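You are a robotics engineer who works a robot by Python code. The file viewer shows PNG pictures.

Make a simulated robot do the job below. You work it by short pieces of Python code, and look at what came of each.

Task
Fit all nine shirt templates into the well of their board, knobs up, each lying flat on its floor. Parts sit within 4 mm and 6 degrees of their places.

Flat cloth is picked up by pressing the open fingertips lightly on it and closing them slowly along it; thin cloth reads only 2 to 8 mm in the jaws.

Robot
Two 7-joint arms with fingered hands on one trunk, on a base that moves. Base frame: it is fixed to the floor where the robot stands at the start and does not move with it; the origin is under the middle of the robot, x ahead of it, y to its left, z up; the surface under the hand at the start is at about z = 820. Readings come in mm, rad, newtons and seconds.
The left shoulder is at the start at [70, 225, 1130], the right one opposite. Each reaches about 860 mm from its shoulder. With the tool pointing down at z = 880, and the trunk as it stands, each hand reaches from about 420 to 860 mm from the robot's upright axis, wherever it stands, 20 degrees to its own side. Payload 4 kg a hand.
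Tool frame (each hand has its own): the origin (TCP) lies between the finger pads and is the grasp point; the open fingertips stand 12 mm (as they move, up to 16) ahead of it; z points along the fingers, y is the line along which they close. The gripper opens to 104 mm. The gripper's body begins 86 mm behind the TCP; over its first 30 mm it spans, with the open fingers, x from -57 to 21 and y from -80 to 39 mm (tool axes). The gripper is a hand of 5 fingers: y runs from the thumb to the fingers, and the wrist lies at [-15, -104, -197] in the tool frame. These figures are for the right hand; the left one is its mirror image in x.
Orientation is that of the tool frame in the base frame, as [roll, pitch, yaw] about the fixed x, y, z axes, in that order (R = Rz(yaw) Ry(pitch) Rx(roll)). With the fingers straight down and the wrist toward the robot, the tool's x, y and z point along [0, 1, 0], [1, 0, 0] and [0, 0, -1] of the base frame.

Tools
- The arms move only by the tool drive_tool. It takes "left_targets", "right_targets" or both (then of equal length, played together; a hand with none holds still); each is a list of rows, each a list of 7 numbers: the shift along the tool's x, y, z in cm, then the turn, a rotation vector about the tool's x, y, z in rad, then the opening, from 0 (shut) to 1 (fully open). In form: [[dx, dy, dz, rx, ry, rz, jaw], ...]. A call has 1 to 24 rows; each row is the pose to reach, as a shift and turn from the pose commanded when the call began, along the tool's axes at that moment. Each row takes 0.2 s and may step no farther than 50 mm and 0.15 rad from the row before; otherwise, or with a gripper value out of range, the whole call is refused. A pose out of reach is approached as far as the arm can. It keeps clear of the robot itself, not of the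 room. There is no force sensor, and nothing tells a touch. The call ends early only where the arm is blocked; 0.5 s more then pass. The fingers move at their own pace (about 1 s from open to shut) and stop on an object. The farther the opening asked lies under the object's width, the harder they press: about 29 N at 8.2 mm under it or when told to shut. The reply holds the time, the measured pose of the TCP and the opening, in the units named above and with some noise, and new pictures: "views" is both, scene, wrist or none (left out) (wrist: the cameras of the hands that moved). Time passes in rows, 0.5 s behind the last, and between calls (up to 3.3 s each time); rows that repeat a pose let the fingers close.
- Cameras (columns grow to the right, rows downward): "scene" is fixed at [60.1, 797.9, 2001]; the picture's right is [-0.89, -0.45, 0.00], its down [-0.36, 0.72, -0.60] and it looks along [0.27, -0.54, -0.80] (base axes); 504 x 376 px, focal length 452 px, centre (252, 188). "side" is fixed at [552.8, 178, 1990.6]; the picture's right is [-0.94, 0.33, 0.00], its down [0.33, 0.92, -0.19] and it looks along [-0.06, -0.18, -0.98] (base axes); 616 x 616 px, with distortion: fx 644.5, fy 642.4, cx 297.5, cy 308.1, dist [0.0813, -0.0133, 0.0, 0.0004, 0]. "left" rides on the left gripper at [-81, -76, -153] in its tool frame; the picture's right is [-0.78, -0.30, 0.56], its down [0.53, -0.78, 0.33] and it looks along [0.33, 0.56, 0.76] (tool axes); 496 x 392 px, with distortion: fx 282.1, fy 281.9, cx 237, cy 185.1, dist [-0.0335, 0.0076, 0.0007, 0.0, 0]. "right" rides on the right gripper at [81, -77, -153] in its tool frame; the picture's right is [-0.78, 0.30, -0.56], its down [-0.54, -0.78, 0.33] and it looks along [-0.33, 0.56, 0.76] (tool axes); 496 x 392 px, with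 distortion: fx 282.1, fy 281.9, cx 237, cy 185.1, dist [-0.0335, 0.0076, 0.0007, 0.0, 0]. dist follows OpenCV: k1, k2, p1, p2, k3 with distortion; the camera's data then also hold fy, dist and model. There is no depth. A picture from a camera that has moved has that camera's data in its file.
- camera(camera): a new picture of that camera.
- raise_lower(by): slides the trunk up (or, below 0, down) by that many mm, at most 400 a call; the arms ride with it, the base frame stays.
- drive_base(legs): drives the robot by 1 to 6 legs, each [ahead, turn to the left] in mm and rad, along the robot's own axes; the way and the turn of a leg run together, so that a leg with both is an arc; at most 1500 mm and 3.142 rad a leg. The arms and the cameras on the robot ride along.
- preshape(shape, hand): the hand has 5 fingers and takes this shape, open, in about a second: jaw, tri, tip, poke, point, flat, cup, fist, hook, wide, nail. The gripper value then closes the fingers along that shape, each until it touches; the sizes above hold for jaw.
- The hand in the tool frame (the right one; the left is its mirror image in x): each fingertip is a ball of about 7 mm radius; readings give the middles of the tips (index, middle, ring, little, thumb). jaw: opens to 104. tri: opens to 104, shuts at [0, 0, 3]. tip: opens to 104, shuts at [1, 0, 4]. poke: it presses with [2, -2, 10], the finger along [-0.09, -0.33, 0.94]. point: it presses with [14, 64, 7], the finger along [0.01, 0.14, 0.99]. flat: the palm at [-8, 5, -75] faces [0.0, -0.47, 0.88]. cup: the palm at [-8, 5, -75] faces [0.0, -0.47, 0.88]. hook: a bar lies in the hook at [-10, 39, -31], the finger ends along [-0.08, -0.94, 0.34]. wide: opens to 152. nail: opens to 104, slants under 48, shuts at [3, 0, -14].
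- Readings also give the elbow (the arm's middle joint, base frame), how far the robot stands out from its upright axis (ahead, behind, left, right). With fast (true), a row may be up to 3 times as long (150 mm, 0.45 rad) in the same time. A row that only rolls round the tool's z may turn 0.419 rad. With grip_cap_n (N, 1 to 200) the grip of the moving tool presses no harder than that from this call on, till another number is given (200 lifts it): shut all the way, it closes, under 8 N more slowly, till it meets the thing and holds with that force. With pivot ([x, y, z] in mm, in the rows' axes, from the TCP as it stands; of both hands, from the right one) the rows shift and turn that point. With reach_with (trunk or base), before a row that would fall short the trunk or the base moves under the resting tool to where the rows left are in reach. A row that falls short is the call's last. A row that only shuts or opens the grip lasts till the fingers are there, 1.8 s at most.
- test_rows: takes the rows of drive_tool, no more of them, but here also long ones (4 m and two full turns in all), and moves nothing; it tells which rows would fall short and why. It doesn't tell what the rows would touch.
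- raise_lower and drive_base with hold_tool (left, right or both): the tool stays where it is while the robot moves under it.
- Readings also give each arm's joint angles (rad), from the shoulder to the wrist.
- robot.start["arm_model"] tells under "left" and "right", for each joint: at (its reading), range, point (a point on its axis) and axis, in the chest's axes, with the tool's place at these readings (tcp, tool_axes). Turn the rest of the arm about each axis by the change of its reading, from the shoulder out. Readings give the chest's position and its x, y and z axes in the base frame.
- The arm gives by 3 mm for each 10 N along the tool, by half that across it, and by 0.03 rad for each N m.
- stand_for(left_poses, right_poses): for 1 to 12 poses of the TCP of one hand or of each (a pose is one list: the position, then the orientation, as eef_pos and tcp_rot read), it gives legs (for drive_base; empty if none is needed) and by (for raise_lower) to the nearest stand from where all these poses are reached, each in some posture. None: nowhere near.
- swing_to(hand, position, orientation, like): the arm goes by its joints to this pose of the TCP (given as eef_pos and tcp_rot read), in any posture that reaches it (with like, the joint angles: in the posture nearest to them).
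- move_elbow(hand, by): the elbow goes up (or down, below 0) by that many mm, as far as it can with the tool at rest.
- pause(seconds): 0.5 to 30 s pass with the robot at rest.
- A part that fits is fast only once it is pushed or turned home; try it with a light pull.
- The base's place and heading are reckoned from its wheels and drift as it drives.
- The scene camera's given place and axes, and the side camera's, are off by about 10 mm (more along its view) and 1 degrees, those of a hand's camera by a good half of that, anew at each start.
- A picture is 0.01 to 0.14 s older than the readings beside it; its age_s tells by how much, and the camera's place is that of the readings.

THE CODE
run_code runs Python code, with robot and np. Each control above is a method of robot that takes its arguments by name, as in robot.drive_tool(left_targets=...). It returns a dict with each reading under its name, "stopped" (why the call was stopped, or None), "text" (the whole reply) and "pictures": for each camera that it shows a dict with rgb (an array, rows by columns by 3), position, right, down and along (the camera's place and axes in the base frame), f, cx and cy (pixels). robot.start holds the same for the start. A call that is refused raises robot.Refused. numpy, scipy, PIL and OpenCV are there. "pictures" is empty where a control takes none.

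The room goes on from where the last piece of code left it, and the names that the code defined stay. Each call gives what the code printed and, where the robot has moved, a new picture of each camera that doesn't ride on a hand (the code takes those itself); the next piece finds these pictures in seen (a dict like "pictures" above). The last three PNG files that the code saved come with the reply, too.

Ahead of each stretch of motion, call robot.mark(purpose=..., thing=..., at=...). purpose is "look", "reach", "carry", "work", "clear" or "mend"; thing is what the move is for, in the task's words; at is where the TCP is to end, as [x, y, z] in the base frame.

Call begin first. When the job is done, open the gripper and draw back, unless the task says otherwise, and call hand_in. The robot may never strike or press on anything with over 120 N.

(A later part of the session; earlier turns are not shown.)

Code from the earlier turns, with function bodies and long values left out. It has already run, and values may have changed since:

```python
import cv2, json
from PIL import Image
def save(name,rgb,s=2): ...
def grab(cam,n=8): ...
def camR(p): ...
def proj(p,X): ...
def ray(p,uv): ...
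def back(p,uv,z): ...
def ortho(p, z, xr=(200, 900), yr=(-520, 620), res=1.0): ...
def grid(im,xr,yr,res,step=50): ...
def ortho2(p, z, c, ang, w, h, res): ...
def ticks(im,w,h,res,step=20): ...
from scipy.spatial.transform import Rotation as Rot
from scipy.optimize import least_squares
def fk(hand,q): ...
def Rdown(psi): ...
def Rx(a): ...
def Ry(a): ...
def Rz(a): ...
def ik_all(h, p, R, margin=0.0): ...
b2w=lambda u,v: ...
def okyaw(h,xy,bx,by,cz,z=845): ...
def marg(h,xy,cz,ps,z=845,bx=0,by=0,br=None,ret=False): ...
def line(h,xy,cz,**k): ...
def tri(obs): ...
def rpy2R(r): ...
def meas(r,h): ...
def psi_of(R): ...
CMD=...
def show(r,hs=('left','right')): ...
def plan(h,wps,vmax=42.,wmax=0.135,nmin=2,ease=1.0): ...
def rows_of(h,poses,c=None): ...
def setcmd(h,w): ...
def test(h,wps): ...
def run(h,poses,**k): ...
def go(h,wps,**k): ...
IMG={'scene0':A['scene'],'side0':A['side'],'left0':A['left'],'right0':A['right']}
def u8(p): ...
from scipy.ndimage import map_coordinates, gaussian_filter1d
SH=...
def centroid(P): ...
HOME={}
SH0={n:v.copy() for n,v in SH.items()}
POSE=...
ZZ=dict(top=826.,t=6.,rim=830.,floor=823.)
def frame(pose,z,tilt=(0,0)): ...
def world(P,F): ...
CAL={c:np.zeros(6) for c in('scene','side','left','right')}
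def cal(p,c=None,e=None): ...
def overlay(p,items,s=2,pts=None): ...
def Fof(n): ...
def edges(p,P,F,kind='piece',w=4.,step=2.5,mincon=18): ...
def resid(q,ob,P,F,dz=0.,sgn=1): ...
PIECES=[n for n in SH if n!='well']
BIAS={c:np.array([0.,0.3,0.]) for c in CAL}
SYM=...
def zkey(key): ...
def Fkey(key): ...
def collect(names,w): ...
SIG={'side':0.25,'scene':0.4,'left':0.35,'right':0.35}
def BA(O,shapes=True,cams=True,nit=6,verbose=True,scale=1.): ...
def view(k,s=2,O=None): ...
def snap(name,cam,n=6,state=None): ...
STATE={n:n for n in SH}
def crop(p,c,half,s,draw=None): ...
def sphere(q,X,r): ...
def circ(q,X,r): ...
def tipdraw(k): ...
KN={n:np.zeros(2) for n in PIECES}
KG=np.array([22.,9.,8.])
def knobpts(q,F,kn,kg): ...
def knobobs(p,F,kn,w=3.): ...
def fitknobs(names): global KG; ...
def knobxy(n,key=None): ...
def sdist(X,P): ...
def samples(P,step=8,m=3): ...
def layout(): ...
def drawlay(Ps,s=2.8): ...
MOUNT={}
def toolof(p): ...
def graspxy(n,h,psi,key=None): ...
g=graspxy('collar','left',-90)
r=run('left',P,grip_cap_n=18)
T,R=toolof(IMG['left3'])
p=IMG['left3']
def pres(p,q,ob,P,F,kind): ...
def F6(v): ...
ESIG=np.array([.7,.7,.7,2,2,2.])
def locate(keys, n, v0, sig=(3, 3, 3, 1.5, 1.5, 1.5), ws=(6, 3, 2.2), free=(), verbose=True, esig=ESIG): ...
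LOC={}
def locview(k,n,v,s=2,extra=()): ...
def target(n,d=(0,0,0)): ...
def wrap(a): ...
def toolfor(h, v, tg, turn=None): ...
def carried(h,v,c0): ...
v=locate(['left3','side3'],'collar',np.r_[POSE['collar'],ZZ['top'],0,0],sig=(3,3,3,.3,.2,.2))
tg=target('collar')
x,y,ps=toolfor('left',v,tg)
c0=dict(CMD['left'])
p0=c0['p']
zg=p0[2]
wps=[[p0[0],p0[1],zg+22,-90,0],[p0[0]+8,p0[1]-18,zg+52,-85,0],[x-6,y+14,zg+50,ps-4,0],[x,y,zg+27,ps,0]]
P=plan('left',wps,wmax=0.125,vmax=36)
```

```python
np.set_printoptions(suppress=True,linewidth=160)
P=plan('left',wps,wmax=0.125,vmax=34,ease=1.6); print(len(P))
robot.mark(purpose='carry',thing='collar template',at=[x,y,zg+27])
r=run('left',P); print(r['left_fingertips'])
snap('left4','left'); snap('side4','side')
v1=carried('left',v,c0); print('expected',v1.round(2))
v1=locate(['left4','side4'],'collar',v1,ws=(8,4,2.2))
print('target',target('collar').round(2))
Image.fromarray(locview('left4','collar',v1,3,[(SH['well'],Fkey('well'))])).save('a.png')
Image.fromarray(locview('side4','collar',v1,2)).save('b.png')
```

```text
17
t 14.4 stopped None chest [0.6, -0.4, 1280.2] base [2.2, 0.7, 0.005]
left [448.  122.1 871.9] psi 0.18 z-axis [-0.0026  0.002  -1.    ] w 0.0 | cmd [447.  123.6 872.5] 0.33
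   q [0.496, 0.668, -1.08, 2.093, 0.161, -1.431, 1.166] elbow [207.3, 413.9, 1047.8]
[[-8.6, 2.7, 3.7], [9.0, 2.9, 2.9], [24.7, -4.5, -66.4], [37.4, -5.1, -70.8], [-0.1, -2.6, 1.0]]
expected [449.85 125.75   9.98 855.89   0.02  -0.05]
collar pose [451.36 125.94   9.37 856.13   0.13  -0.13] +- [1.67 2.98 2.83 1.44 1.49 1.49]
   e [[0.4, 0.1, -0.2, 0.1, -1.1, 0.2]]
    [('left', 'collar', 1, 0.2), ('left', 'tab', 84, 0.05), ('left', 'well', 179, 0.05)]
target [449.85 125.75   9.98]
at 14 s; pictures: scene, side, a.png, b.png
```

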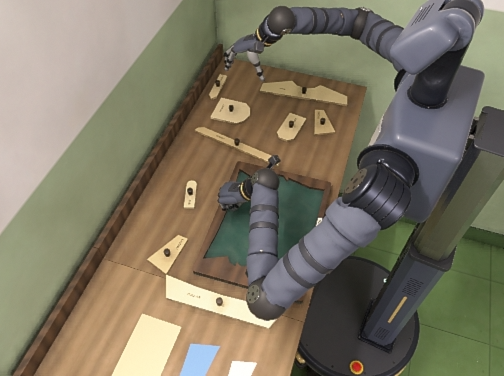

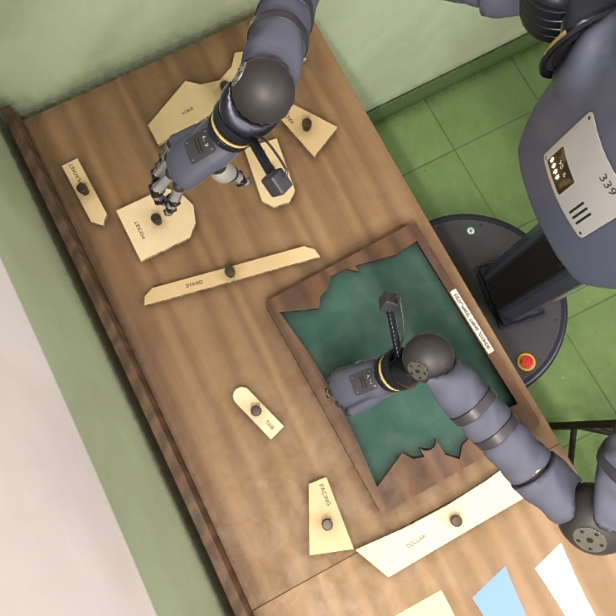

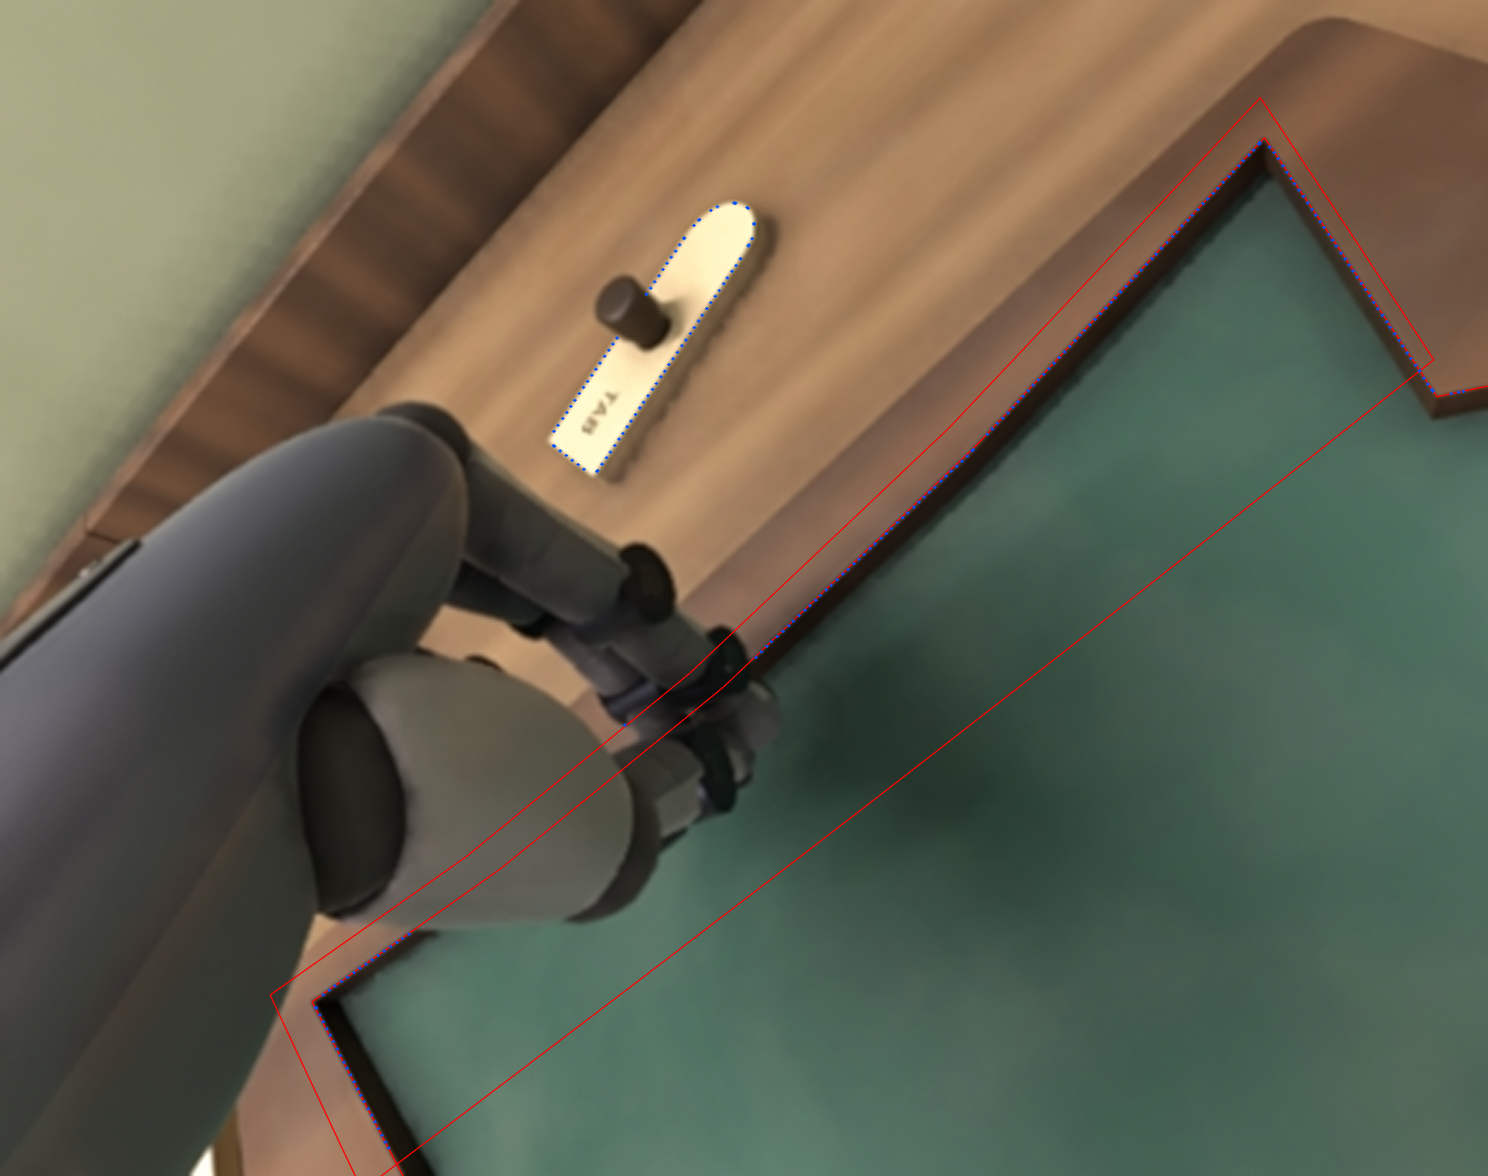

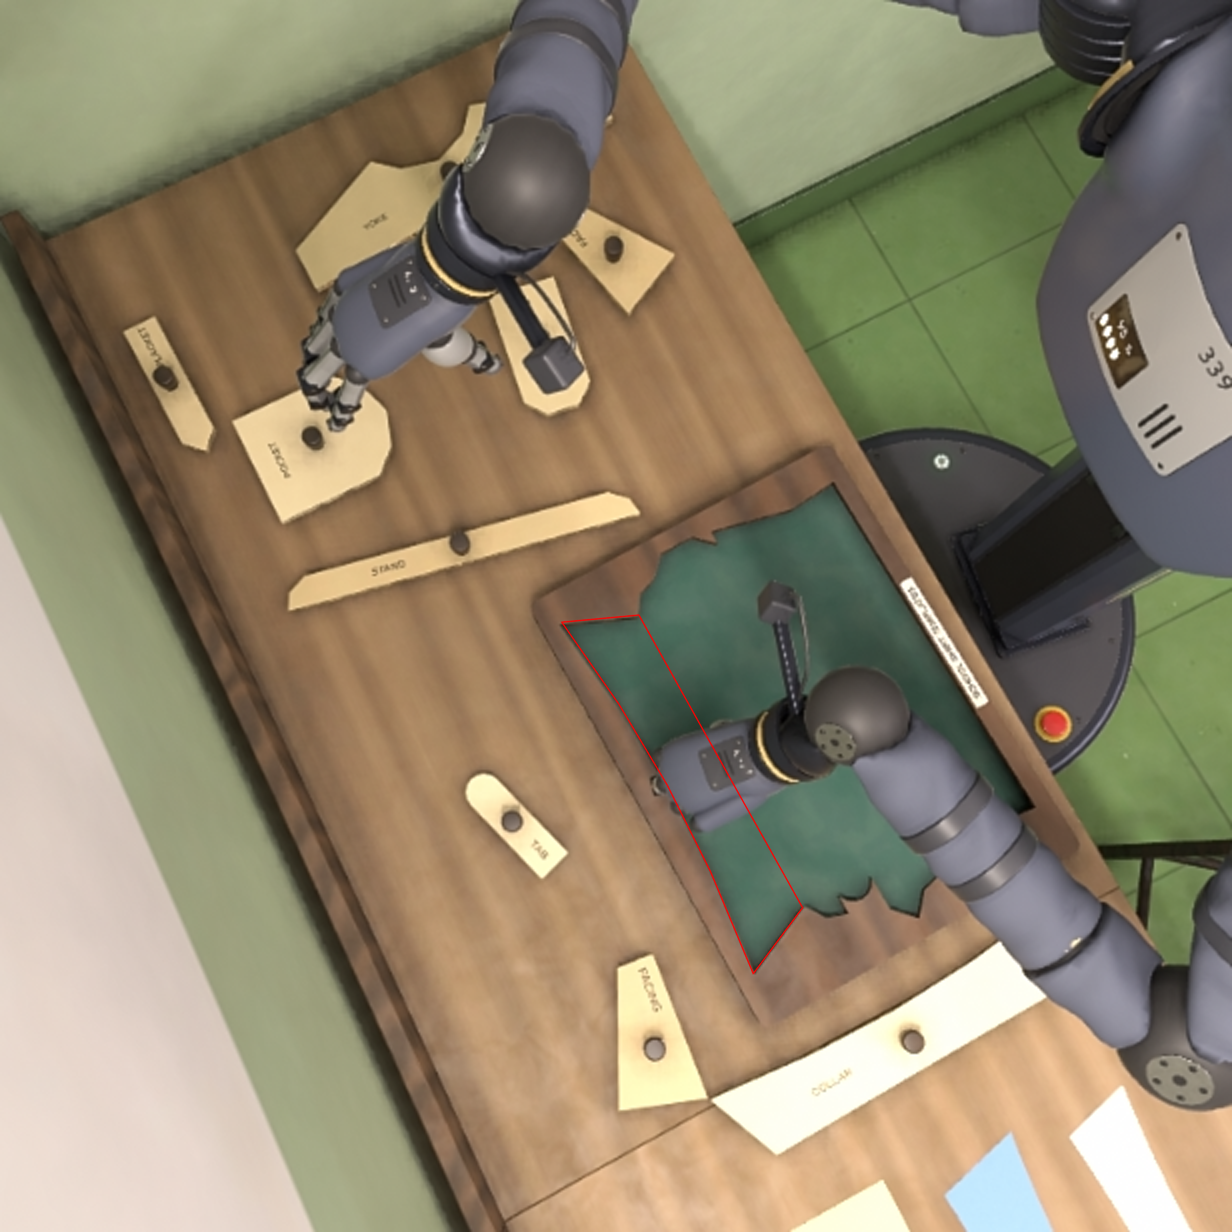

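```python
POSE['collar2']=np.array([354.,396,-80.5]); STATE['collar']='collar2'
snap('scene4','scene')
for k in('left4','side4'): IMG[k]['state']=dict(STATE)
POSE['collar1']=v[:3].copy()
for k in('left3','side3'): IMG[k]['state']['collar']='collar1'
v2=locate(['side4','scene4'],'collar',np.r_[POSE['collar2'],ZZ['top'],0,0],sig=(10,10,5,.1,.1,.1),ws=(4,4,4,2.2)); POSE['collar2']=v2[:3]
import inspect
names=['side0','side1','side2','side3','side4','scene0','scene1','scene2','scene4','left0','left1','left2','left3','left4','right0']
# readings are noisier than first assumed: loosen the per-picture prior
cs=list(BA.__code__.co_consts)
def BA(O,shapes=True,nit=5,verbose=True,scale=1.):
    names=sorted({o[0] for o in O}); keys=sorted({o[2] for o in O}); idx={}; x=[]
    def add(k,v): idx[k]=slice(len(x),len(x)+len(np.ravel(v))); x.extend(np.ravel(v))
    for c in CAL: add(('cal',c),CAL[c]); add(('bias',c),BIAS[c])
    for k in names:
        if IMG[k]['cam'] in('left','right'): add(('e',k),IMG[k].get('e',np.zeros(6)))
    for k in keys: add(('pose',k),POSE[k])
    for n in SH: add(('sh',n),SH[n])
    for z in ZZ: add(('z',z),[ZZ[z]])
    x=np.array(x,float); x00=x.copy(); g=lambda x,*k:x[idx[k]]
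    def block(x,o):
        k,n,key,kind,ob=o; p=IMG[k]; c=p['cam']; q=cal(p,g(x,'cal',c),g(x,'e',k) if('e',k) in idx else np.zeros(6))
        F=frame(g(x,'pose',key),g(x,'z','floor' if kind=='floor' else zkey(key))[0]); b=g(x,'bias',c)
        r=resid(q,ob,g(x,'sh',n).reshape(-1,2),F,sgn=1 if kind=='piece' else -1); s=np.full(len(r),SIG[c]*scale)
        if kind=='piece':
            bw=np.clip(ob[:,4]*6,0,None); r=r-b[0]-b[1]*np.minimum(bw,2.5); s=s*(1+0.8*np.minimum(bw,3))
        elif kind=='rim': r=r-b[2]; s=s*1.3
        else: s=s*2
        return r/s
    def prior(x):
        r=[]
        for c in CAL:
            s=np.array([7,7,14,12,12,12.])*(1 if c in('side','scene') else 0.55); r+=[g(x,'cal',c)/s*3,(g(x,'bias',c)-[0,0.3,0])/[0.3,0.3,0.3]*3]
        for k in names:
            if('e',k) in idx: r.append(g(x,'e',k)/(np.array([.5,.5,.5,1.6,1.6,1.6])*IMG[k].get('loose',1))*3)
        for k in keys: r.append((g(x,'pose',k)-g(x00,'pose',k))/20)
        for n in SH:
            P=g(x,'sh',n).reshape(-1,2); r.append((P-SH0[n]).ravel()/2. if shapes else (P-g(x00,'sh',n).reshape(-1,2)).ravel()*300)
            if n!='well': r.append(centroid(P)[0]*50)
            else: r.append(np.array([(P[0,1]+P[12,1])-(SH0[n][0,1]+SH0[n][12,1])])*50)
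            if n in SYM:
                m=np.array([-1,1]) if SYM[n][0]=='u' else np.array([1,-1]); r+=[(P[i]-m*P[j])*30 for i,j in SYM[n][1]]
        P1=g(x,'sh','F1').reshape(-1,2); P2=g(x,'sh','F2').reshape(-1,2); r.append((P1[::-1]*[-1,1]-P2).ravel()*30); r.append(np.array([P1[2,1]-P1[3,1]])*30)
        for z in ZZ: r.append((g(x,'z',z)-g(x00,'z',z))/10)
        r.append((g(x,'z','top')-828.5)/1.5*3); r.append((g(x,'z','in')-g(x,'z','floor')-8)*3)
        return np.concatenate(r)
    for it in range(nit):
        H=np.zeros((len(x),len(x))); b=np.zeros(len(x)); st={}
        for o in O:
            k,n,key,kind,ob=o; c=IMG[k]['cam']
            ks=[('cal',c),('bias',c),('e',k),('pose',key),('sh',n),('z','floor' if kind=='floor' else zkey(key))]
            ii=np.concatenate([np.arange(len(x))[idx[a]] for a in ks if a in idx]); r=block(x,o); J=np.zeros((len(r),len(ii)))
            for j,i in enumerate(ii):
                x[i]+=1e-3; J[:,j]=(block(x,o)-r)*1e3; x[i]-=1e-3
            w=1/(1+(r/1.5)**2); H[np.ix_(ii,ii)]+=J.T@(J*w[:,None]); b[ii]+=J.T@(r*w); st.setdefault(k,[]).extend(r*SIG[c]*scale)
        r=prior(x)
        if it==0:
            Jp=np.zeros((len(r),len(x)))
            for i in range(len(x)):
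                x[i]+=1e-3; Jp[:,i]=(prior(x)-r)*1e3; x[i]-=1e-3
        H+=Jp.T@Jp; b+=Jp.T@r; x-=np.linalg.solve(H+1e-6*np.eye(len(x)),b)
    for c in CAL: CAL[c]=g(x,'cal',c).copy(); BIAS[c]=g(x,'bias',c).copy()
    for k in names:
        if('e',k) in idx: IMG[k]['e']=g(x,'e',k).copy()
    for k in keys: POSE[k]=g(x,'pose',k).copy()
    for n in SH: SH[n]=g(x,'sh',n).reshape(-1,2).copy()
    for z in ZZ: ZZ[z]=float(g(x,'z',z)[0])
    if verbose:
        sd=3*np.sqrt(np.diag(np.linalg.inv(H+1e-6*np.eye(len(x)))))
        print({k:round(float(np.median(np.abs(v))),2) for k,v in st.items()})
        for c in CAL: print(c,CAL[c].round(1),'+-',g(sd,'cal',c).round(1),BIAS[c].round(2))
        print({z:(round(ZZ[z],2),round(float(g(sd,'z',z)[0]),2)) for z in ZZ})
        for k in keys: print('  ',k,POSE[k].round(2),g(sd,'pose',k).round(2))
O=collect(names,2.5); BA(O)
ms=[]
for k in('left0','left1','left2','left3','left4'):
    p=IMG[k]; T,R=p['tool']; ms.append((R.T@(np.array(p['position'])-T),camR(p)@R)); print(k,ms[-1][0].round(1),Rot.from_matrix(ms[-1][1]@ms[0][1].T).as_rotvec().round(4),p['e'].round(1))
Image.fromarray(view('side4',2)[800:,500:]).save('a.png')
```

```text
collar pose [349.71 395.33 -80.18 828.94   0.    -0.  ] +- [0.34 0.13 0.09 0.1  0.1  0.1 ]
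   e []
    [('side', 'collar', 143, 0.04), ('scene', 'collar', 88, 0.07)]
{'side0': 0.04, 'side1': 0.04, 'side2': 0.04, 'side3': 0.04, 'side4': 0.04, 'scene0': 0.06, 'scene1': 0.06, 'scene2': 0.07, 'scene4': 0.06, 'left0': 0.06, 'left1': 0.06, 'left2': 0.04, 'left3': 0.04, 'left4': 0.05, 'right0': 0.06}
scene [ 2.6  4.1  2.4 -2.8 -4.6  2.6] +- [3.1 2.7 3.5 1.7 2.5 2.8] [ 0.07  0.2  -0.05]
side [-1.9  1.6 -5.3  0.4  3.4 10. ] +- [2.7 2.6 2.9 2.1 2.3 3.1] [ 0.06  0.04 -0.01]
left [ 1.4 -3.3 10.1 -4.8  5.1 -7. ] +- [1.  1.1 1.4 2.  1.4 2.5] [0.19 0.   0.23]
right [ 1.6 -0.9  0.2  2.7 -1.3  0.6] +- [2.3 1.9 1.7 3.8 3.8 3.2] [0.17 0.24 0.  ]
{'top': (828.63, 1.38), 't': (6.0, 30.0), 'rim': (840.78, 1.39), 'floor': (830.96, 1.43), 'in': (838.95, 1.74)}
   F1 [558.38 330.17 182.26] [0.55 0.53 0.26]
   F2 [ 351.54 -375.7    20.9 ] [2.39 1.92 0.38]
   collar [318.81 393.69 -80.17] [0.67 0.78 0.18]
   collar1 [319.74 394.73 -80.32] [0.69 0.78 0.19]
   collar2 [350.17 395.42 -80.15] [0.74 0.72 0.21]
   cuff [ 445.98 -306.64  179.63] [2.13 1.69 0.27]
   placket [ 790.45 -382.57    9.88] [2.46 2.13 0.24]
   pocket [ 677.53 -281.74    8.25] [2.09 1.7  0.27]
   stand [ 579.45 -140.34  -92.81] [1.65 1.27 0.19]
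   tab [ 612.65  116.76 -154.26] [0.94 0.81 0.27]
   well [343.99 107.61  10.02] [1.   0.89 0.18]
   yoke [ 476.07 -502.14  -76.59] [2.73 2.24 0.25]
left0 [ -81.7  -76.1 -153. ] [0. 0. 0.] [-0.1  0.   0.2  0.1  0.5  0.1]
left1 [ -81.4  -76.9 -151.8] [-0.0012  0.0032  0.0015] [ 0.  -0.   0.   0.6 -0.8  0.3]
left2 [ -82.3  -76.6 -151.7] [-0.002  -0.0021  0.0013] [-0.2  0.2 -0.3 -0.3  1.5 -0.5]
left3 [ -80.1  -76.3 -151.8] [-0.0018 -0.0013  0.0021] [ 0.2 -0.3  0.2 -0.7 -0.5 -0.5]
left4 [ -80.   -75.7 -152.3] [-0.0003 -0.0016  0.0019] [ 0.1  0.  -0.1  0.1 -0.4  0.3]
at 14 s; pictures: a.png
```

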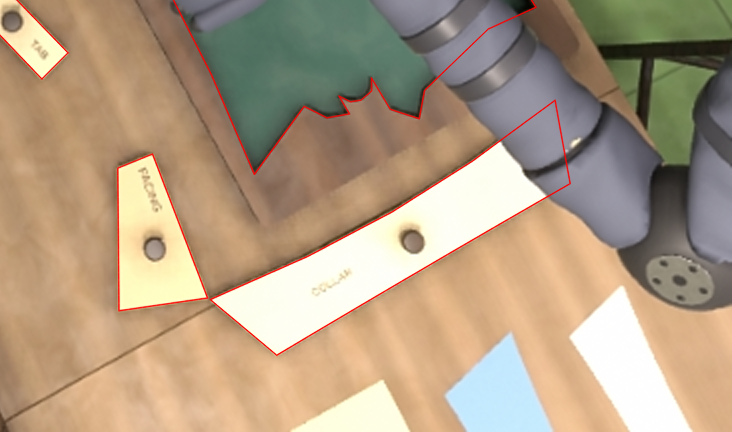

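```python
MOUNT['left']=(np.mean([m[0] for m in ms],0),Rot.from_matrix([m[1] for m in ms]).mean().as_matrix())
MOUNT['right']=(MOUNT['left'][0]*[-1,1,1],MOUNT['right'][1])
def toolof(p):
    # tool pose from the camera's data, with this picture's registration
    t,M=MOUNT[p['cam']]; q=cal(p,c=np.zeros(6)); R=camR(q).T@M; return np.array(q['position'])-R@t,R
fitknobs(names)
for k in('left2','left3'):
    T,R=toolof(IMG[k]); print(k,T.round(2),'knob in tool',(R.T@(knobxy('collar',IMG[k]['state']['collar'])+[0,0,12]-T)).round(2))
p=IMG['left3']; p['tool']=toolof(p); q=cal(p); F=Fkey('collar1'); K=knobxy('collar','collar1')
d=tipdraw('left3')+[(circ(q,K,KG[2]),(0,255,0)),(circ(q,K+[0,0,KG[0]],KG[1]-.5),(0,255,255))]
a=crop(p,(238,248),42,12,d)
p=IMG['left4']; p['tool']=toolof(p); b=crop(p,(238,248),42,12,tipdraw('left4'))
Image.fromarray(np.hstack([a,b])).save('a.png')
```

```text
knob h,r_top,r_base [20.37  9.5   7.24] 0.16 {'collar': ([0.2, -2.6], 7), 'stand': ([-0.0, 0.3], 11), 'pocket': ([0.5, 0.1], 12), 'cuff': ([-0.3, -0.2], 4), 'F1': ([4.5, 0.5], 11), 'F2': ([-4.1, 0.5], 9), 'yoke': ([0.3, -6.0], 9), 'tab': ([-1.4, 0.2], 12), 'placket': ([0.0, -0.0], 12)}
left2 [319.01 393.77 884.21] knob in tool [-0.93 -2.66 43.57]
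left3 [317.46 397.46 844.95] knob in tool [1.68 0.15 4.32]
at 14 s; pictures: none, as the robot has not moved
```

View /workdir/runs/start0/a.png

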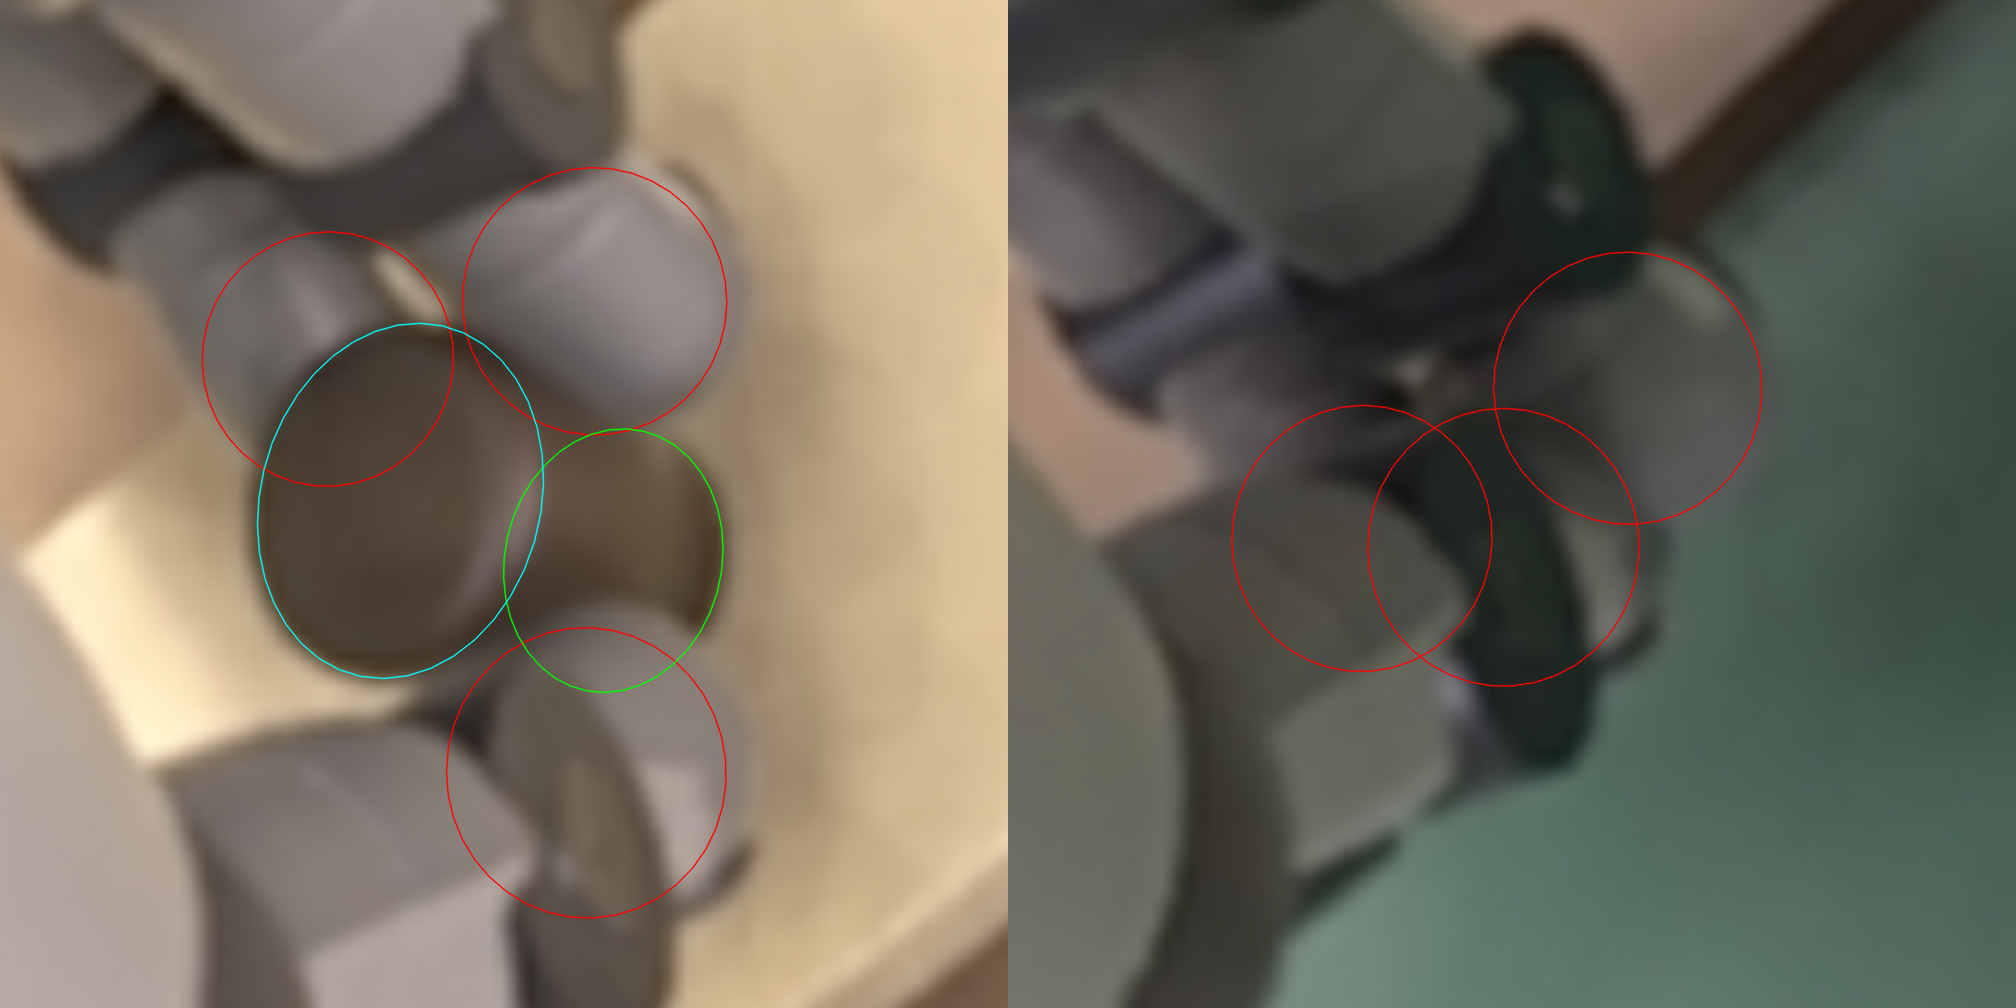

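```python
GC={'left':np.array([-1.8,0.6,0]),'right':np.array([0.2,0.6,0])}   # where the knob should be, in the camera-derived tool frame
def graspxy(n,h,psi,key=None):
    R=Rdown(np.radians(psi)); return (knobxy(n,key or STATE[n])-R@GC[h])[:2]
g=graspxy('collar','left',-90); print(g)
ZG=844.5
robot.mark(purpose='mend',thing='collar template',at=[g[0],g[1],ZG])
P=plan('left',[[440,145,897,-6,.2],[g[0]+4,g[1]-10,893,-87,.34],[g[0],g[1],872,-90,.34],[g[0],g[1],ZG,-90,.34]],vmax=40,wmax=0.135,ease=1.3); print(len(P),P[-5:].round(1))
r=run('left',P); print(r['left_fingertips'])
CNT=[5]
def check(h,n,side=False,free=()):
    CNT[0]+=1; k=h+str(CNT[0]); p=snap(k,h); ks=[k]
    if side: snap('side'+str(CNT[0]),'side'); ks.append('side'+str(CNT[0]))
    return k,ks
def knob_in_tool(h,n,v,k):
    T,R=toolof(IMG[k]); F=F6(v); K=F[0]+F[1]@np.r_[KN[n],12]; a=R.T@(K-T)
    print('tool',T.round(2),round(psi_of(R),2),R[:,2].round(4),'knob in tool',a.round(2)); return a
k,ks=check('left','collar')
v=locate(ks,'collar',np.r_[POSE['collar2'],ZZ['top'],0,0],sig=(.3,.3,.2,.1,.1,.1)); a=knob_in_tool('left','collar',v,k)
p=IMG[k]; p['tool']=toolof(p); Image.fromarray(crop(p,(238,248),60,8,tipdraw(k))).save('a.png')
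```

```text
[351.36642262 398.58418817]
15 [[366.6 358.2 894.6 -77.2   0.3]
 [357.8 382.1 893.5 -85.    0.3]
 [351.4 398.6 872.7 -90.    0.3]
 [351.4 398.6 851.6 -90.    0.3]
 [351.4 398.6 844.5 -90.    0.3]]
t 17.8 stopped None chest [0.1, 0.8, 1279.9] base [2.2, 0.7, 0.005]
left [351.7 399.7 843.1] psi -90.00 z-axis [ 0.001   0.0006 -1.    ] w 32.8 | cmd [351.4 398.6 844.5] -90.0
   q [0.538, 1.395, -1.161, 1.613, 2.149, -0.962, -1.791] elbow [119.1, 544.4, 1217.5]
[[-9.2, 24.0, 4.1], [8.8, 23.7, 4.5], [24.8, -6.5, -54.5], [35.9, -7.9, -61.3], [0.4, -25.1, 2.6]]
collar pose [350.14 395.43 -80.11 828.6    0.02   0.  ] +- [0.23 0.2  0.07 0.1  0.09 0.08]
   e [[-0.2, -0.4, -0.8, -0.7, -0.9, -0.9]]
    [('left', 'collar', 324, 0.05), ('left', 'stand', 100, 0.06), ('left', 'pocket', 43, 0.05), ('left', 'yoke', 13, 0.1), ('left', 'tab', 13, 0.05), ('left', 'placket', 17, 0.09), ('left', 'well', 151, 0.08)]
tool [351.34 398.53 843.48] -90.03 [ 0.0015 -0.0003 -1.    ] knob in tool [-1.81  0.54  2.87]
at 18 s; pictures: scene, side, a.png
```

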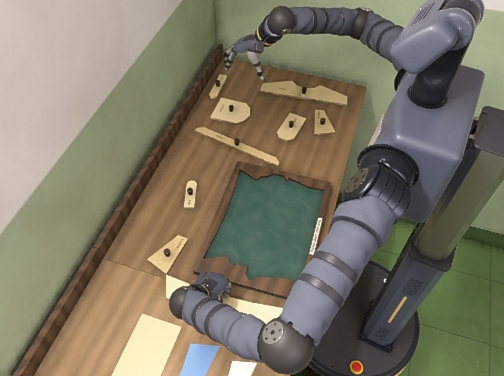

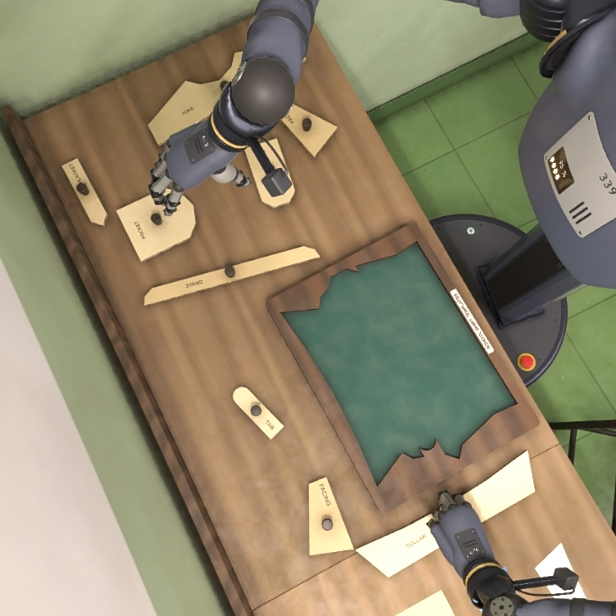

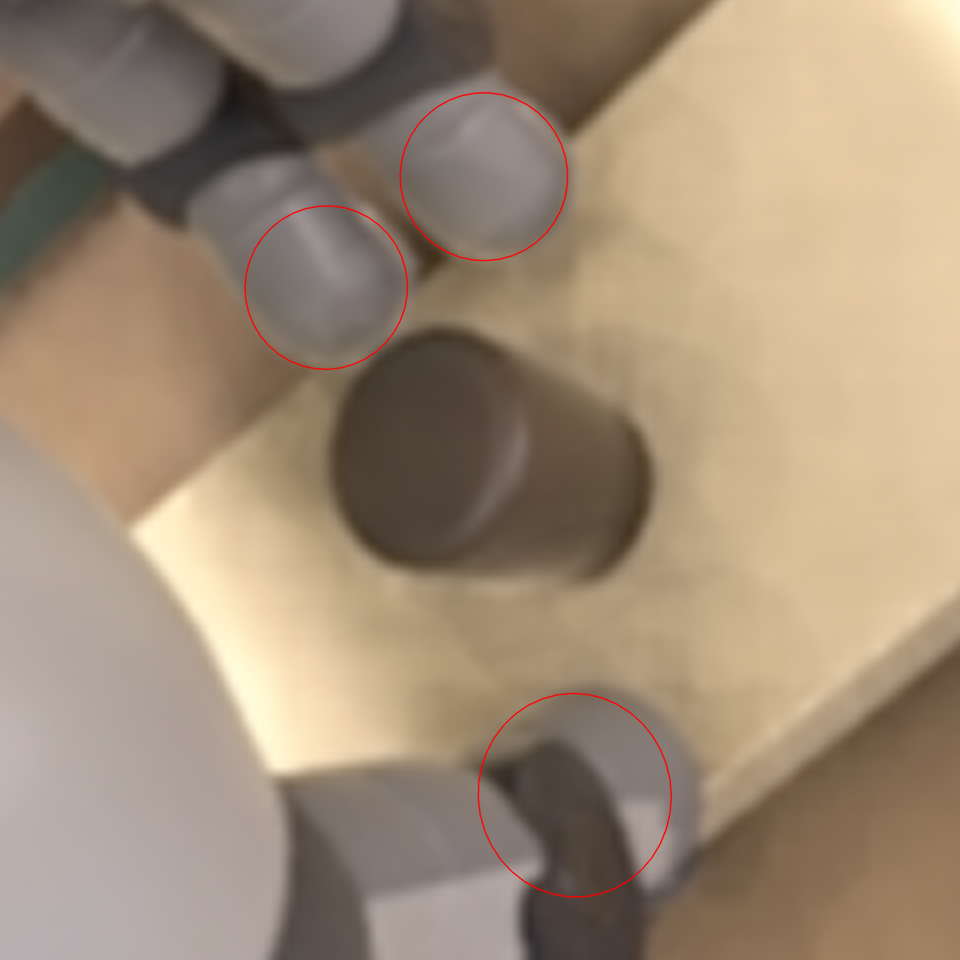

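```python
robot.mark(purpose='mend',thing='collar template',at=list(CMD['left']['p']))
c=CMD['left']; P=np.array([np.r_[c['p'],c['psi'],j] for j in(.17,.085)])
r=run('left',P); print(r['left_fingertips'])
STATE['collar']=None
k,ks=check('left','collar',side=True)
v=locate(ks,'collar',np.r_[POSE['collar2'],ZZ['top'],0,0],sig=(3,3,3,.5,.5,.5)); a=knob_in_tool('left','collar',v,k)
p=IMG[k]; p['tool']=toolof(p); Image.fromarray(crop(p,(238,248),60,8,tipdraw(k))).save('a.png')
```

```text
t 19.5 stopped None chest [0.2, 0.8, 1279.8] base [2.2, 0.7, 0.005]
left [351.6 399.6 843.1] psi -90.00 z-axis [ 0.      0.0006 -1.    ] w 14.2 | cmd [351.4 398.6 844.5] -90.0
   q [0.538, 1.395, -1.161, 1.614, 2.149, -0.96, -1.789] elbow [116.9, 548.1, 1216.0]
[[-7.8, 14.2, 2.8], [9.0, 10.7, 3.3], [24.8, -7.0, -60.3], [36.2, -7.2, -66.2], [0.1, -13.1, 1.6]]
collar pose [350.21 394.71 -79.92 828.58   0.09   0.05] +- [0.23 0.12 0.06 0.21 0.24 0.14]
   e [[-0.1, -0.3, -0.8, -0.9, -0.7, -0.6]]
    [('left', 'collar', 361, 0.04), ('left', 'stand', 101, 0.07), ('left', 'pocket', 43, 0.05), ('left', 'yoke', 13, 0.05), ('left', 'tab', 13, 0.02), ('left', 'placket', 17, 0.1), ('left', 'well', 151, 0.08), ('side', 'collar', 148, 0.04)]
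tool [351.22 398.47 843.38] -89.99 [ 0.0012 -0.0002 -1.    ] knob in tool [-1.61  1.22  2.8 ]
at 20 s; pictures: scene, side, a.png
```

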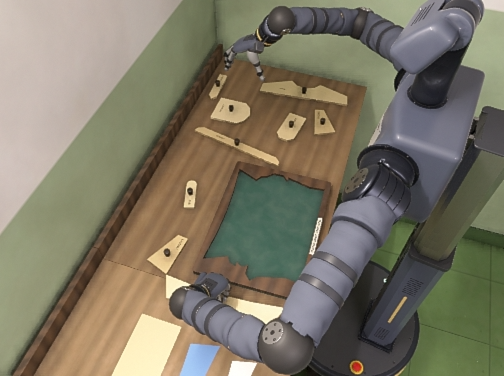

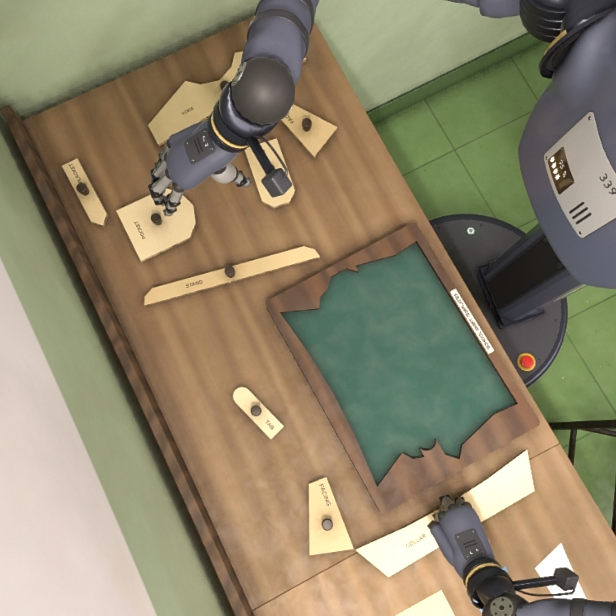

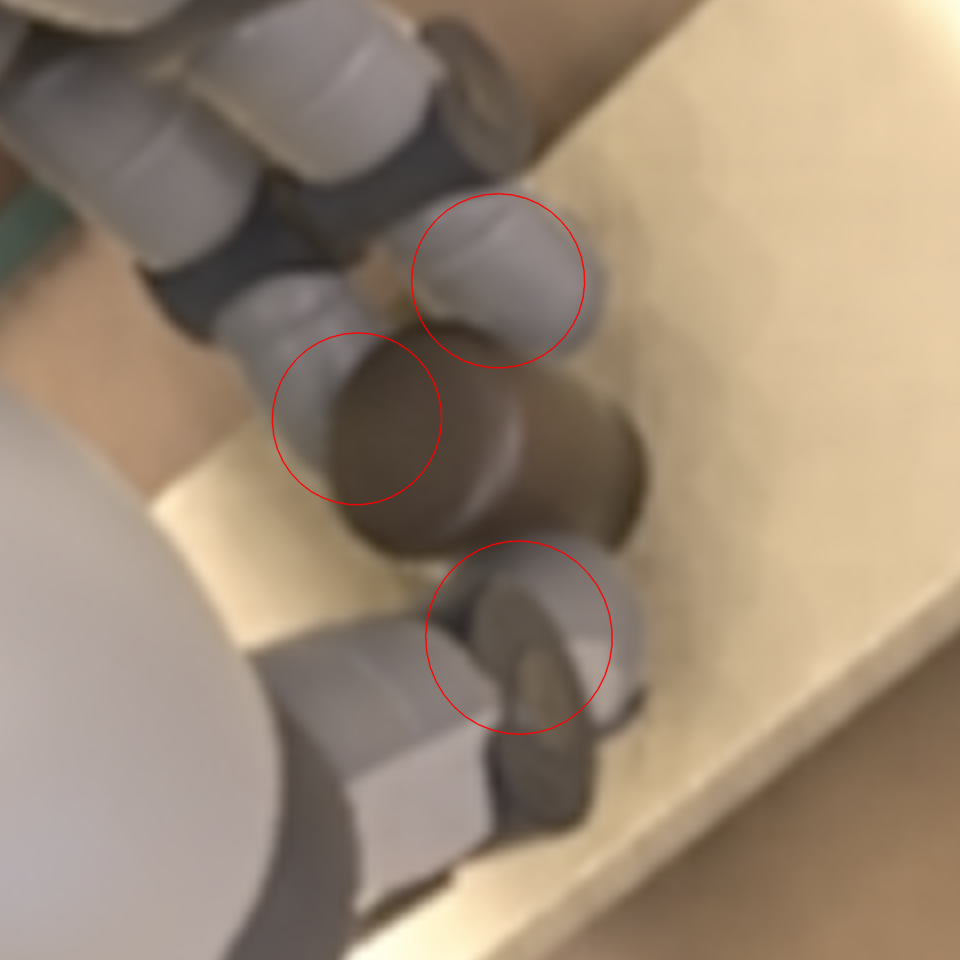

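```python
c0=dict(CMD['left']); p0=c0['p']
robot.mark(purpose='carry',thing='collar template',at=[p0[0],p0[1],p0[2]+40])
r=go('left',[[p0[0],p0[1],p0[2]+40,-90,.085]],vmax=18); print(r['left_fingertips'])
k,ks=check('left','collar',side=True)
v1=carried('left',v,c0); print('expected',v1.round(2))
v1=locate(ks,'collar',v1,ws=(8,4,2.2)); a=knob_in_tool('left','collar',v1,k)
Image.fromarray(locview(k,'collar',v1,2)).save('a.png')
```

```text
t 20.8 stopped None chest [0.2, 1.0, 1279.8] base [2.2, 0.7, 0.005]
left [351.6 399.  884.4] psi -90.00 z-axis [ 0.      0.0006 -1.    ] w 12.5 | cmd [351.4 398.6 884.5] -90.0
   q [0.567, 1.47, -1.122, 1.702, 2.152, -1.004, -1.724] elbow [108.0, 549.9, 1243.1]
[[-9.1, 13.2, 3.9], [9.7, 11.1, 2.7], [25.3, -4.2, -66.4], [37.2, -4.8, -70.4], [0.1, -13.1, 1.6]]
expected [350.21 394.71 -79.92 868.58   0.09   0.05]
collar pose [350.07 394.67 -82.74 868.87   1.15  -1.18] +- [0.25 0.13 0.06 0.26 0.34 0.15]
   e [[-0.2, -1.2, 0.2, -1.8, -1.2, -0.1]]
    [('left', 'collar', 279, 0.06), ('left', 'stand', 103, 0.04), ('left', 'pocket', 42, 0.02), ('left', 'cuff', 11, 0.06), ('left', 'yoke', 24, 0.03), ('left', 'placket', 18, 0.13), ('left', 'well', 176, 0.07), ('side', 'collar', 154, 0.1)]
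tool [351.27 398.24 884.2 ] -90.02 [ 0.0009 -0.     -1.    ] knob in tool [-1.94  1.23  3.28]
at 21 s; pictures: scene, side, a.png
```

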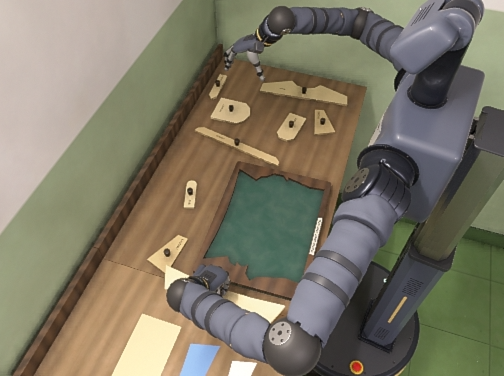

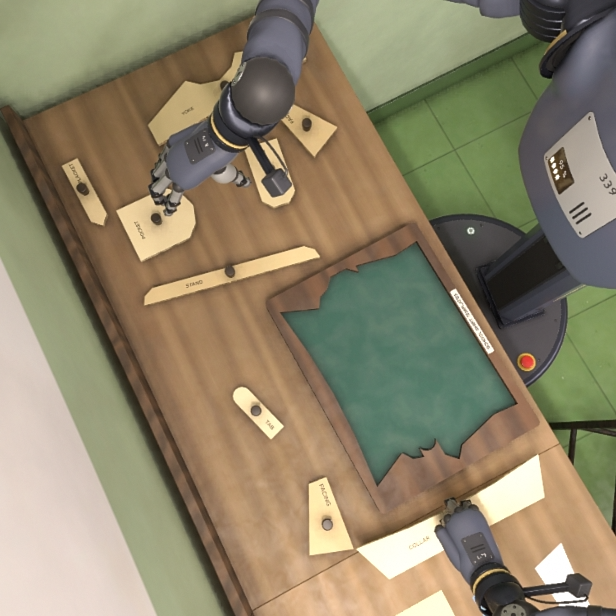

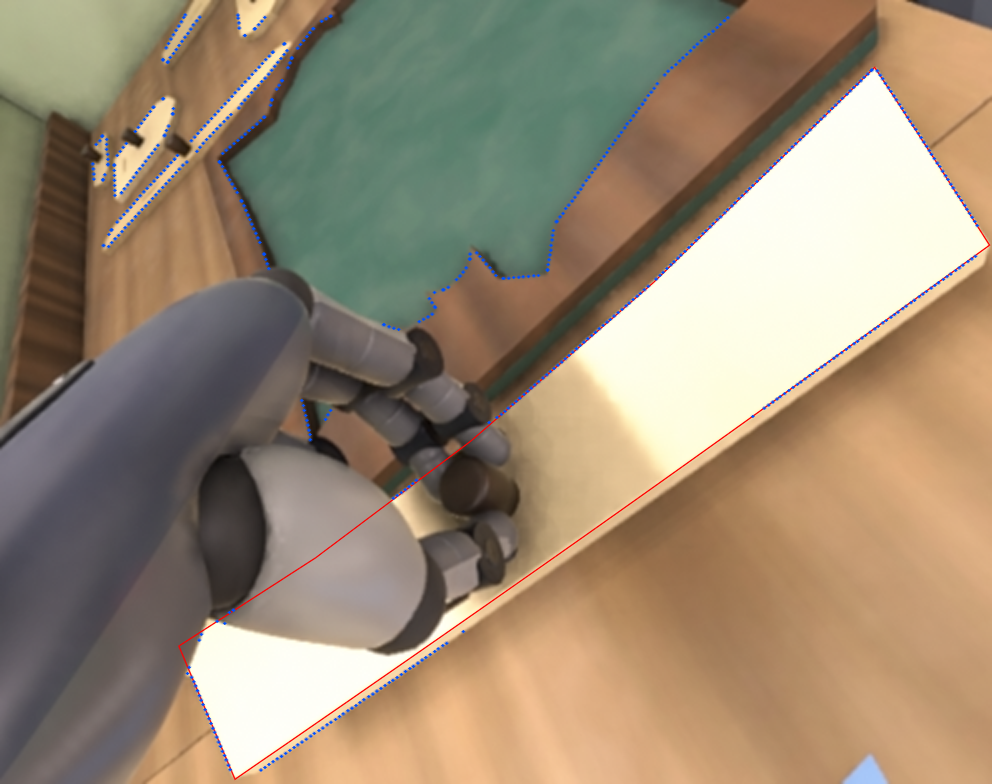

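```python
def edges(p,P,F,kind='piece',w=4.,step=2.5,mincon=18):
    q=cal(p); rgb=p['rgb']; H,Wd=rgb.shape[:2]; out=[]; Rq=camR(q)
    for i in range(len(P)):
        a,b=P[i],P[(i+1)%len(P)]; L=np.linalg.norm(b-a); tn=(b-a)/L; nn=np.array([tn[1],-tn[0]])
        if kind!='piece': nn=-nn
        s=np.linspace(0,L,max(8,int(L*3))); D=a+s[:,None]*tn; X=world(D,F)
        c=(X-q['position'])@Rq.T; uv=proj(q,X); al=np.r_[0,np.cumsum(np.minimum(5,np.linalg.norm(np.diff(uv,axis=0),axis=1)))]
        ok=(c[:,2]>20)&(np.hypot(c[:,0],c[:,1])<1.4*c[:,2])&(uv[:,0]>7)&(uv[:,0]<Wd-8)&(uv[:,1]>7)&(uv[:,1]<H-8)&(al>2.2)&(al<al[-1]-2.2)
        idx=np.where(ok)[0]
        if not len(idx): continue
        idx=idx[np.unique((al[idx]/step).astype(int),return_index=True)[1]]
        D=D[idx];X=X[idx];uv=uv[idx]; t2=proj(q,world(D+0.1*tn,F))-uv; t2/=np.linalg.norm(t2,axis=1)[:,None]
        n2=np.c_[t2[:,1],-t2[:,0]]; dn=(proj(q,world(D+0.1*nn,F))-uv)*10; sc=(dn*n2).sum(1); n2*=np.sign(sc)[:,None]; sc=np.abs(sc)
        band=((proj(q,X-F[1][:,2])-uv)*n2).sum(1)
        o=np.arange(-w-3.5,w+3.51,0.25); G=uv[:,None]+o[None,:,None]*n2[:,None]
        pr=np.mean([np.stack([map_coordinates(rgb[...,k],[(G+dt*t2[:,None])[...,1],(G+dt*t2[:,None])[...,0]],order=1,mode='nearest') for k in range(3)],-1) for dt in(-0.8,0,0.8)],0)
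        y=pr[...,0] if kind=='rim' else pr[...,1]
        g=-gaussian_filter1d(y,2,axis=1,order=1)*4
        if kind=='floor': g=-g
        for j in range(len(D)):
            gj=np.where(np.abs(o)<=w,g[j],0); k=gj.argmax()
            if kind=='piece' and band[j]*8>2.2:   # side face shows: take the innermost clear step
                pk=[m for m in range(1,k) if gj[m]>=gj[m-1] and gj[m]>gj[m+1] and gj[m]>max(0.3*gj[k],6) and o[k]-o[m]<band[j]*8+1.5]
                if pk: k=pk[0]
            if abs(o[k])>w-0.3 or gj[k]<mincon/3: continue
            ci,co=pr[j,k-10],pr[j,k+(10 if kind!='piece' else 7)]
            cream=lambda c:c[0]>100 and c[1]>0.78*c[0] and c[1]<1.06*c[0] and (c[2]<0.86*c[0] or c[0]>240)
            brown=lambda c:c[0]>1.12*c[2] and c[0]>1.05*c[1]
            green=lambda c:c[1]>1.05*c[0]
            if kind=='piece' and not(cream(ci) and ci[1]-co[1]>mincon and (co[0]>1.15*co[2] or (co[1]>1.05*co[0] and co[1]>1.05*co[2]))): continue
            if kind=='rim' and not(brown(ci) and ci[1]<0.83*ci[0] and ci[0]-co[0]>mincon and (green(co) or (band[j]>0.2 and co[0]<0.75*ci[0] and co[0]>co[2]))): continue
            if kind=='floor' and not(green(co) and ci[0]>ci[1] and band[j]>0.5): continue
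            sl=slice(k-5,k+6); ww=np.clip(g[j,sl]-0.55*g[j,k],0,None); off=(ww*o[sl]).sum()/ww.sum()
            out.append([*(uv[j]+off*n2[j]),i,sc[j],band[j],off])
    return np.array(out).reshape(-1,6)
v1=locate(ks,'collar',v1,ws=(4,3,2.2)); a=knob_in_tool('left','collar',v1,k)
tg=target('collar'); x,y,ps=toolfor('left',v1,tg); c0=dict(CMD['left']); p0=c0['p']
zh=p0[2]+(ZZ['rim']+8+9-v1[3]); print(x,y,ps,zh)
P=plan('left',[[p0[0]+12,p0[1]-34,p0[2]+8,-80,.085],[x-5,y+14,p0[2]+6,ps-4,.085],[x,y,zh,ps,.085]],wmax=0.12,vmax=34,ease=1.8); print(len(P))
robot.mark(purpose='carry',thing='collar template',at=[x,y,zh])
r=run('left',P); print(r['left_fingertips'])
k,ks=check('left','collar',side=True)
v2=carried('left',v1,c0); print('expected',v2.round(2))
v2=locate(ks,'collar',v2,ws=(9,5,3,2.2)); a=knob_in_tool('left','collar',v2,k)
Image.fromarray(locview(k,'collar',v2,3)).save('a.png')
```

```text
collar pose [350.08 394.63 -82.77 868.93   1.28  -1.17] +- [0.25 0.12 0.06 0.26 0.31 0.15]
   e [[-0.2, -1.2, 0.2, -1.7, -1.1, -0.1]]
    [('left', 'collar', 311, 0.03), ('left', 'stand', 103, 0.04), ('left', 'pocket', 42, 0.02), ('left', 'cuff', 11, 0.03), ('left', 'F1', 4, 0.57), ('left', 'yoke', 24, 0.03), ('left', 'placket', 17, 0.1), ('left', 'well', 168, 0.08), ('side', 'collar', 157, 0.12)]
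tool [351.26 398.29 884.23] -90.01 [ 0.0009  0.     -1.    ] knob in tool [-1.92  1.34  3.25]
446.48319119917227 127.51379590248658 2.784573243725788 873.343369263554
17
t 24.7 stopped None chest [0.4, 0.6, 1280.2] base [2.2, 0.7, 0.005]
left [447.4 126.7 873.2] psi 2.76 z-axis [ 0.0005  0.002  -1.    ] w 12.4 | cmd [446.5 127.5 873.3] 2.78
   q [0.525, 0.679, -1.122, 2.094, 0.154, -1.452, 1.236] elbow [213.4, 418.6, 1055.5]
[[-9.1, 13.2, 3.9], [9.7, 11.1, 2.7], [25.3, -4.2, -66.4], [37.2, -4.8, -70.4], [0.1, -13.1, 1.6]]
expected [450.5  126.42  10.02 857.78   1.11   1.33]
collar pose [451.86 125.76   9.71 856.26  -0.5    1.75] +- [0.13 0.28 0.07 0.33 0.2  0.31]
   e [[-0.6, -0.4, 1.1, 0.2, 1.3, 0.2]]
    [('left', 'collar', 326, 0.06), ('left', 'tab', 83, 0.07), ('side', 'collar', 145, 0.07)]
tool [447.96 127.48 872.26] 2.76 [ 0.0016  0.0026 -1.    ] knob in tool [-2.3   1.59  3.91]
at 25 s; pictures: scene, side, a.png
```

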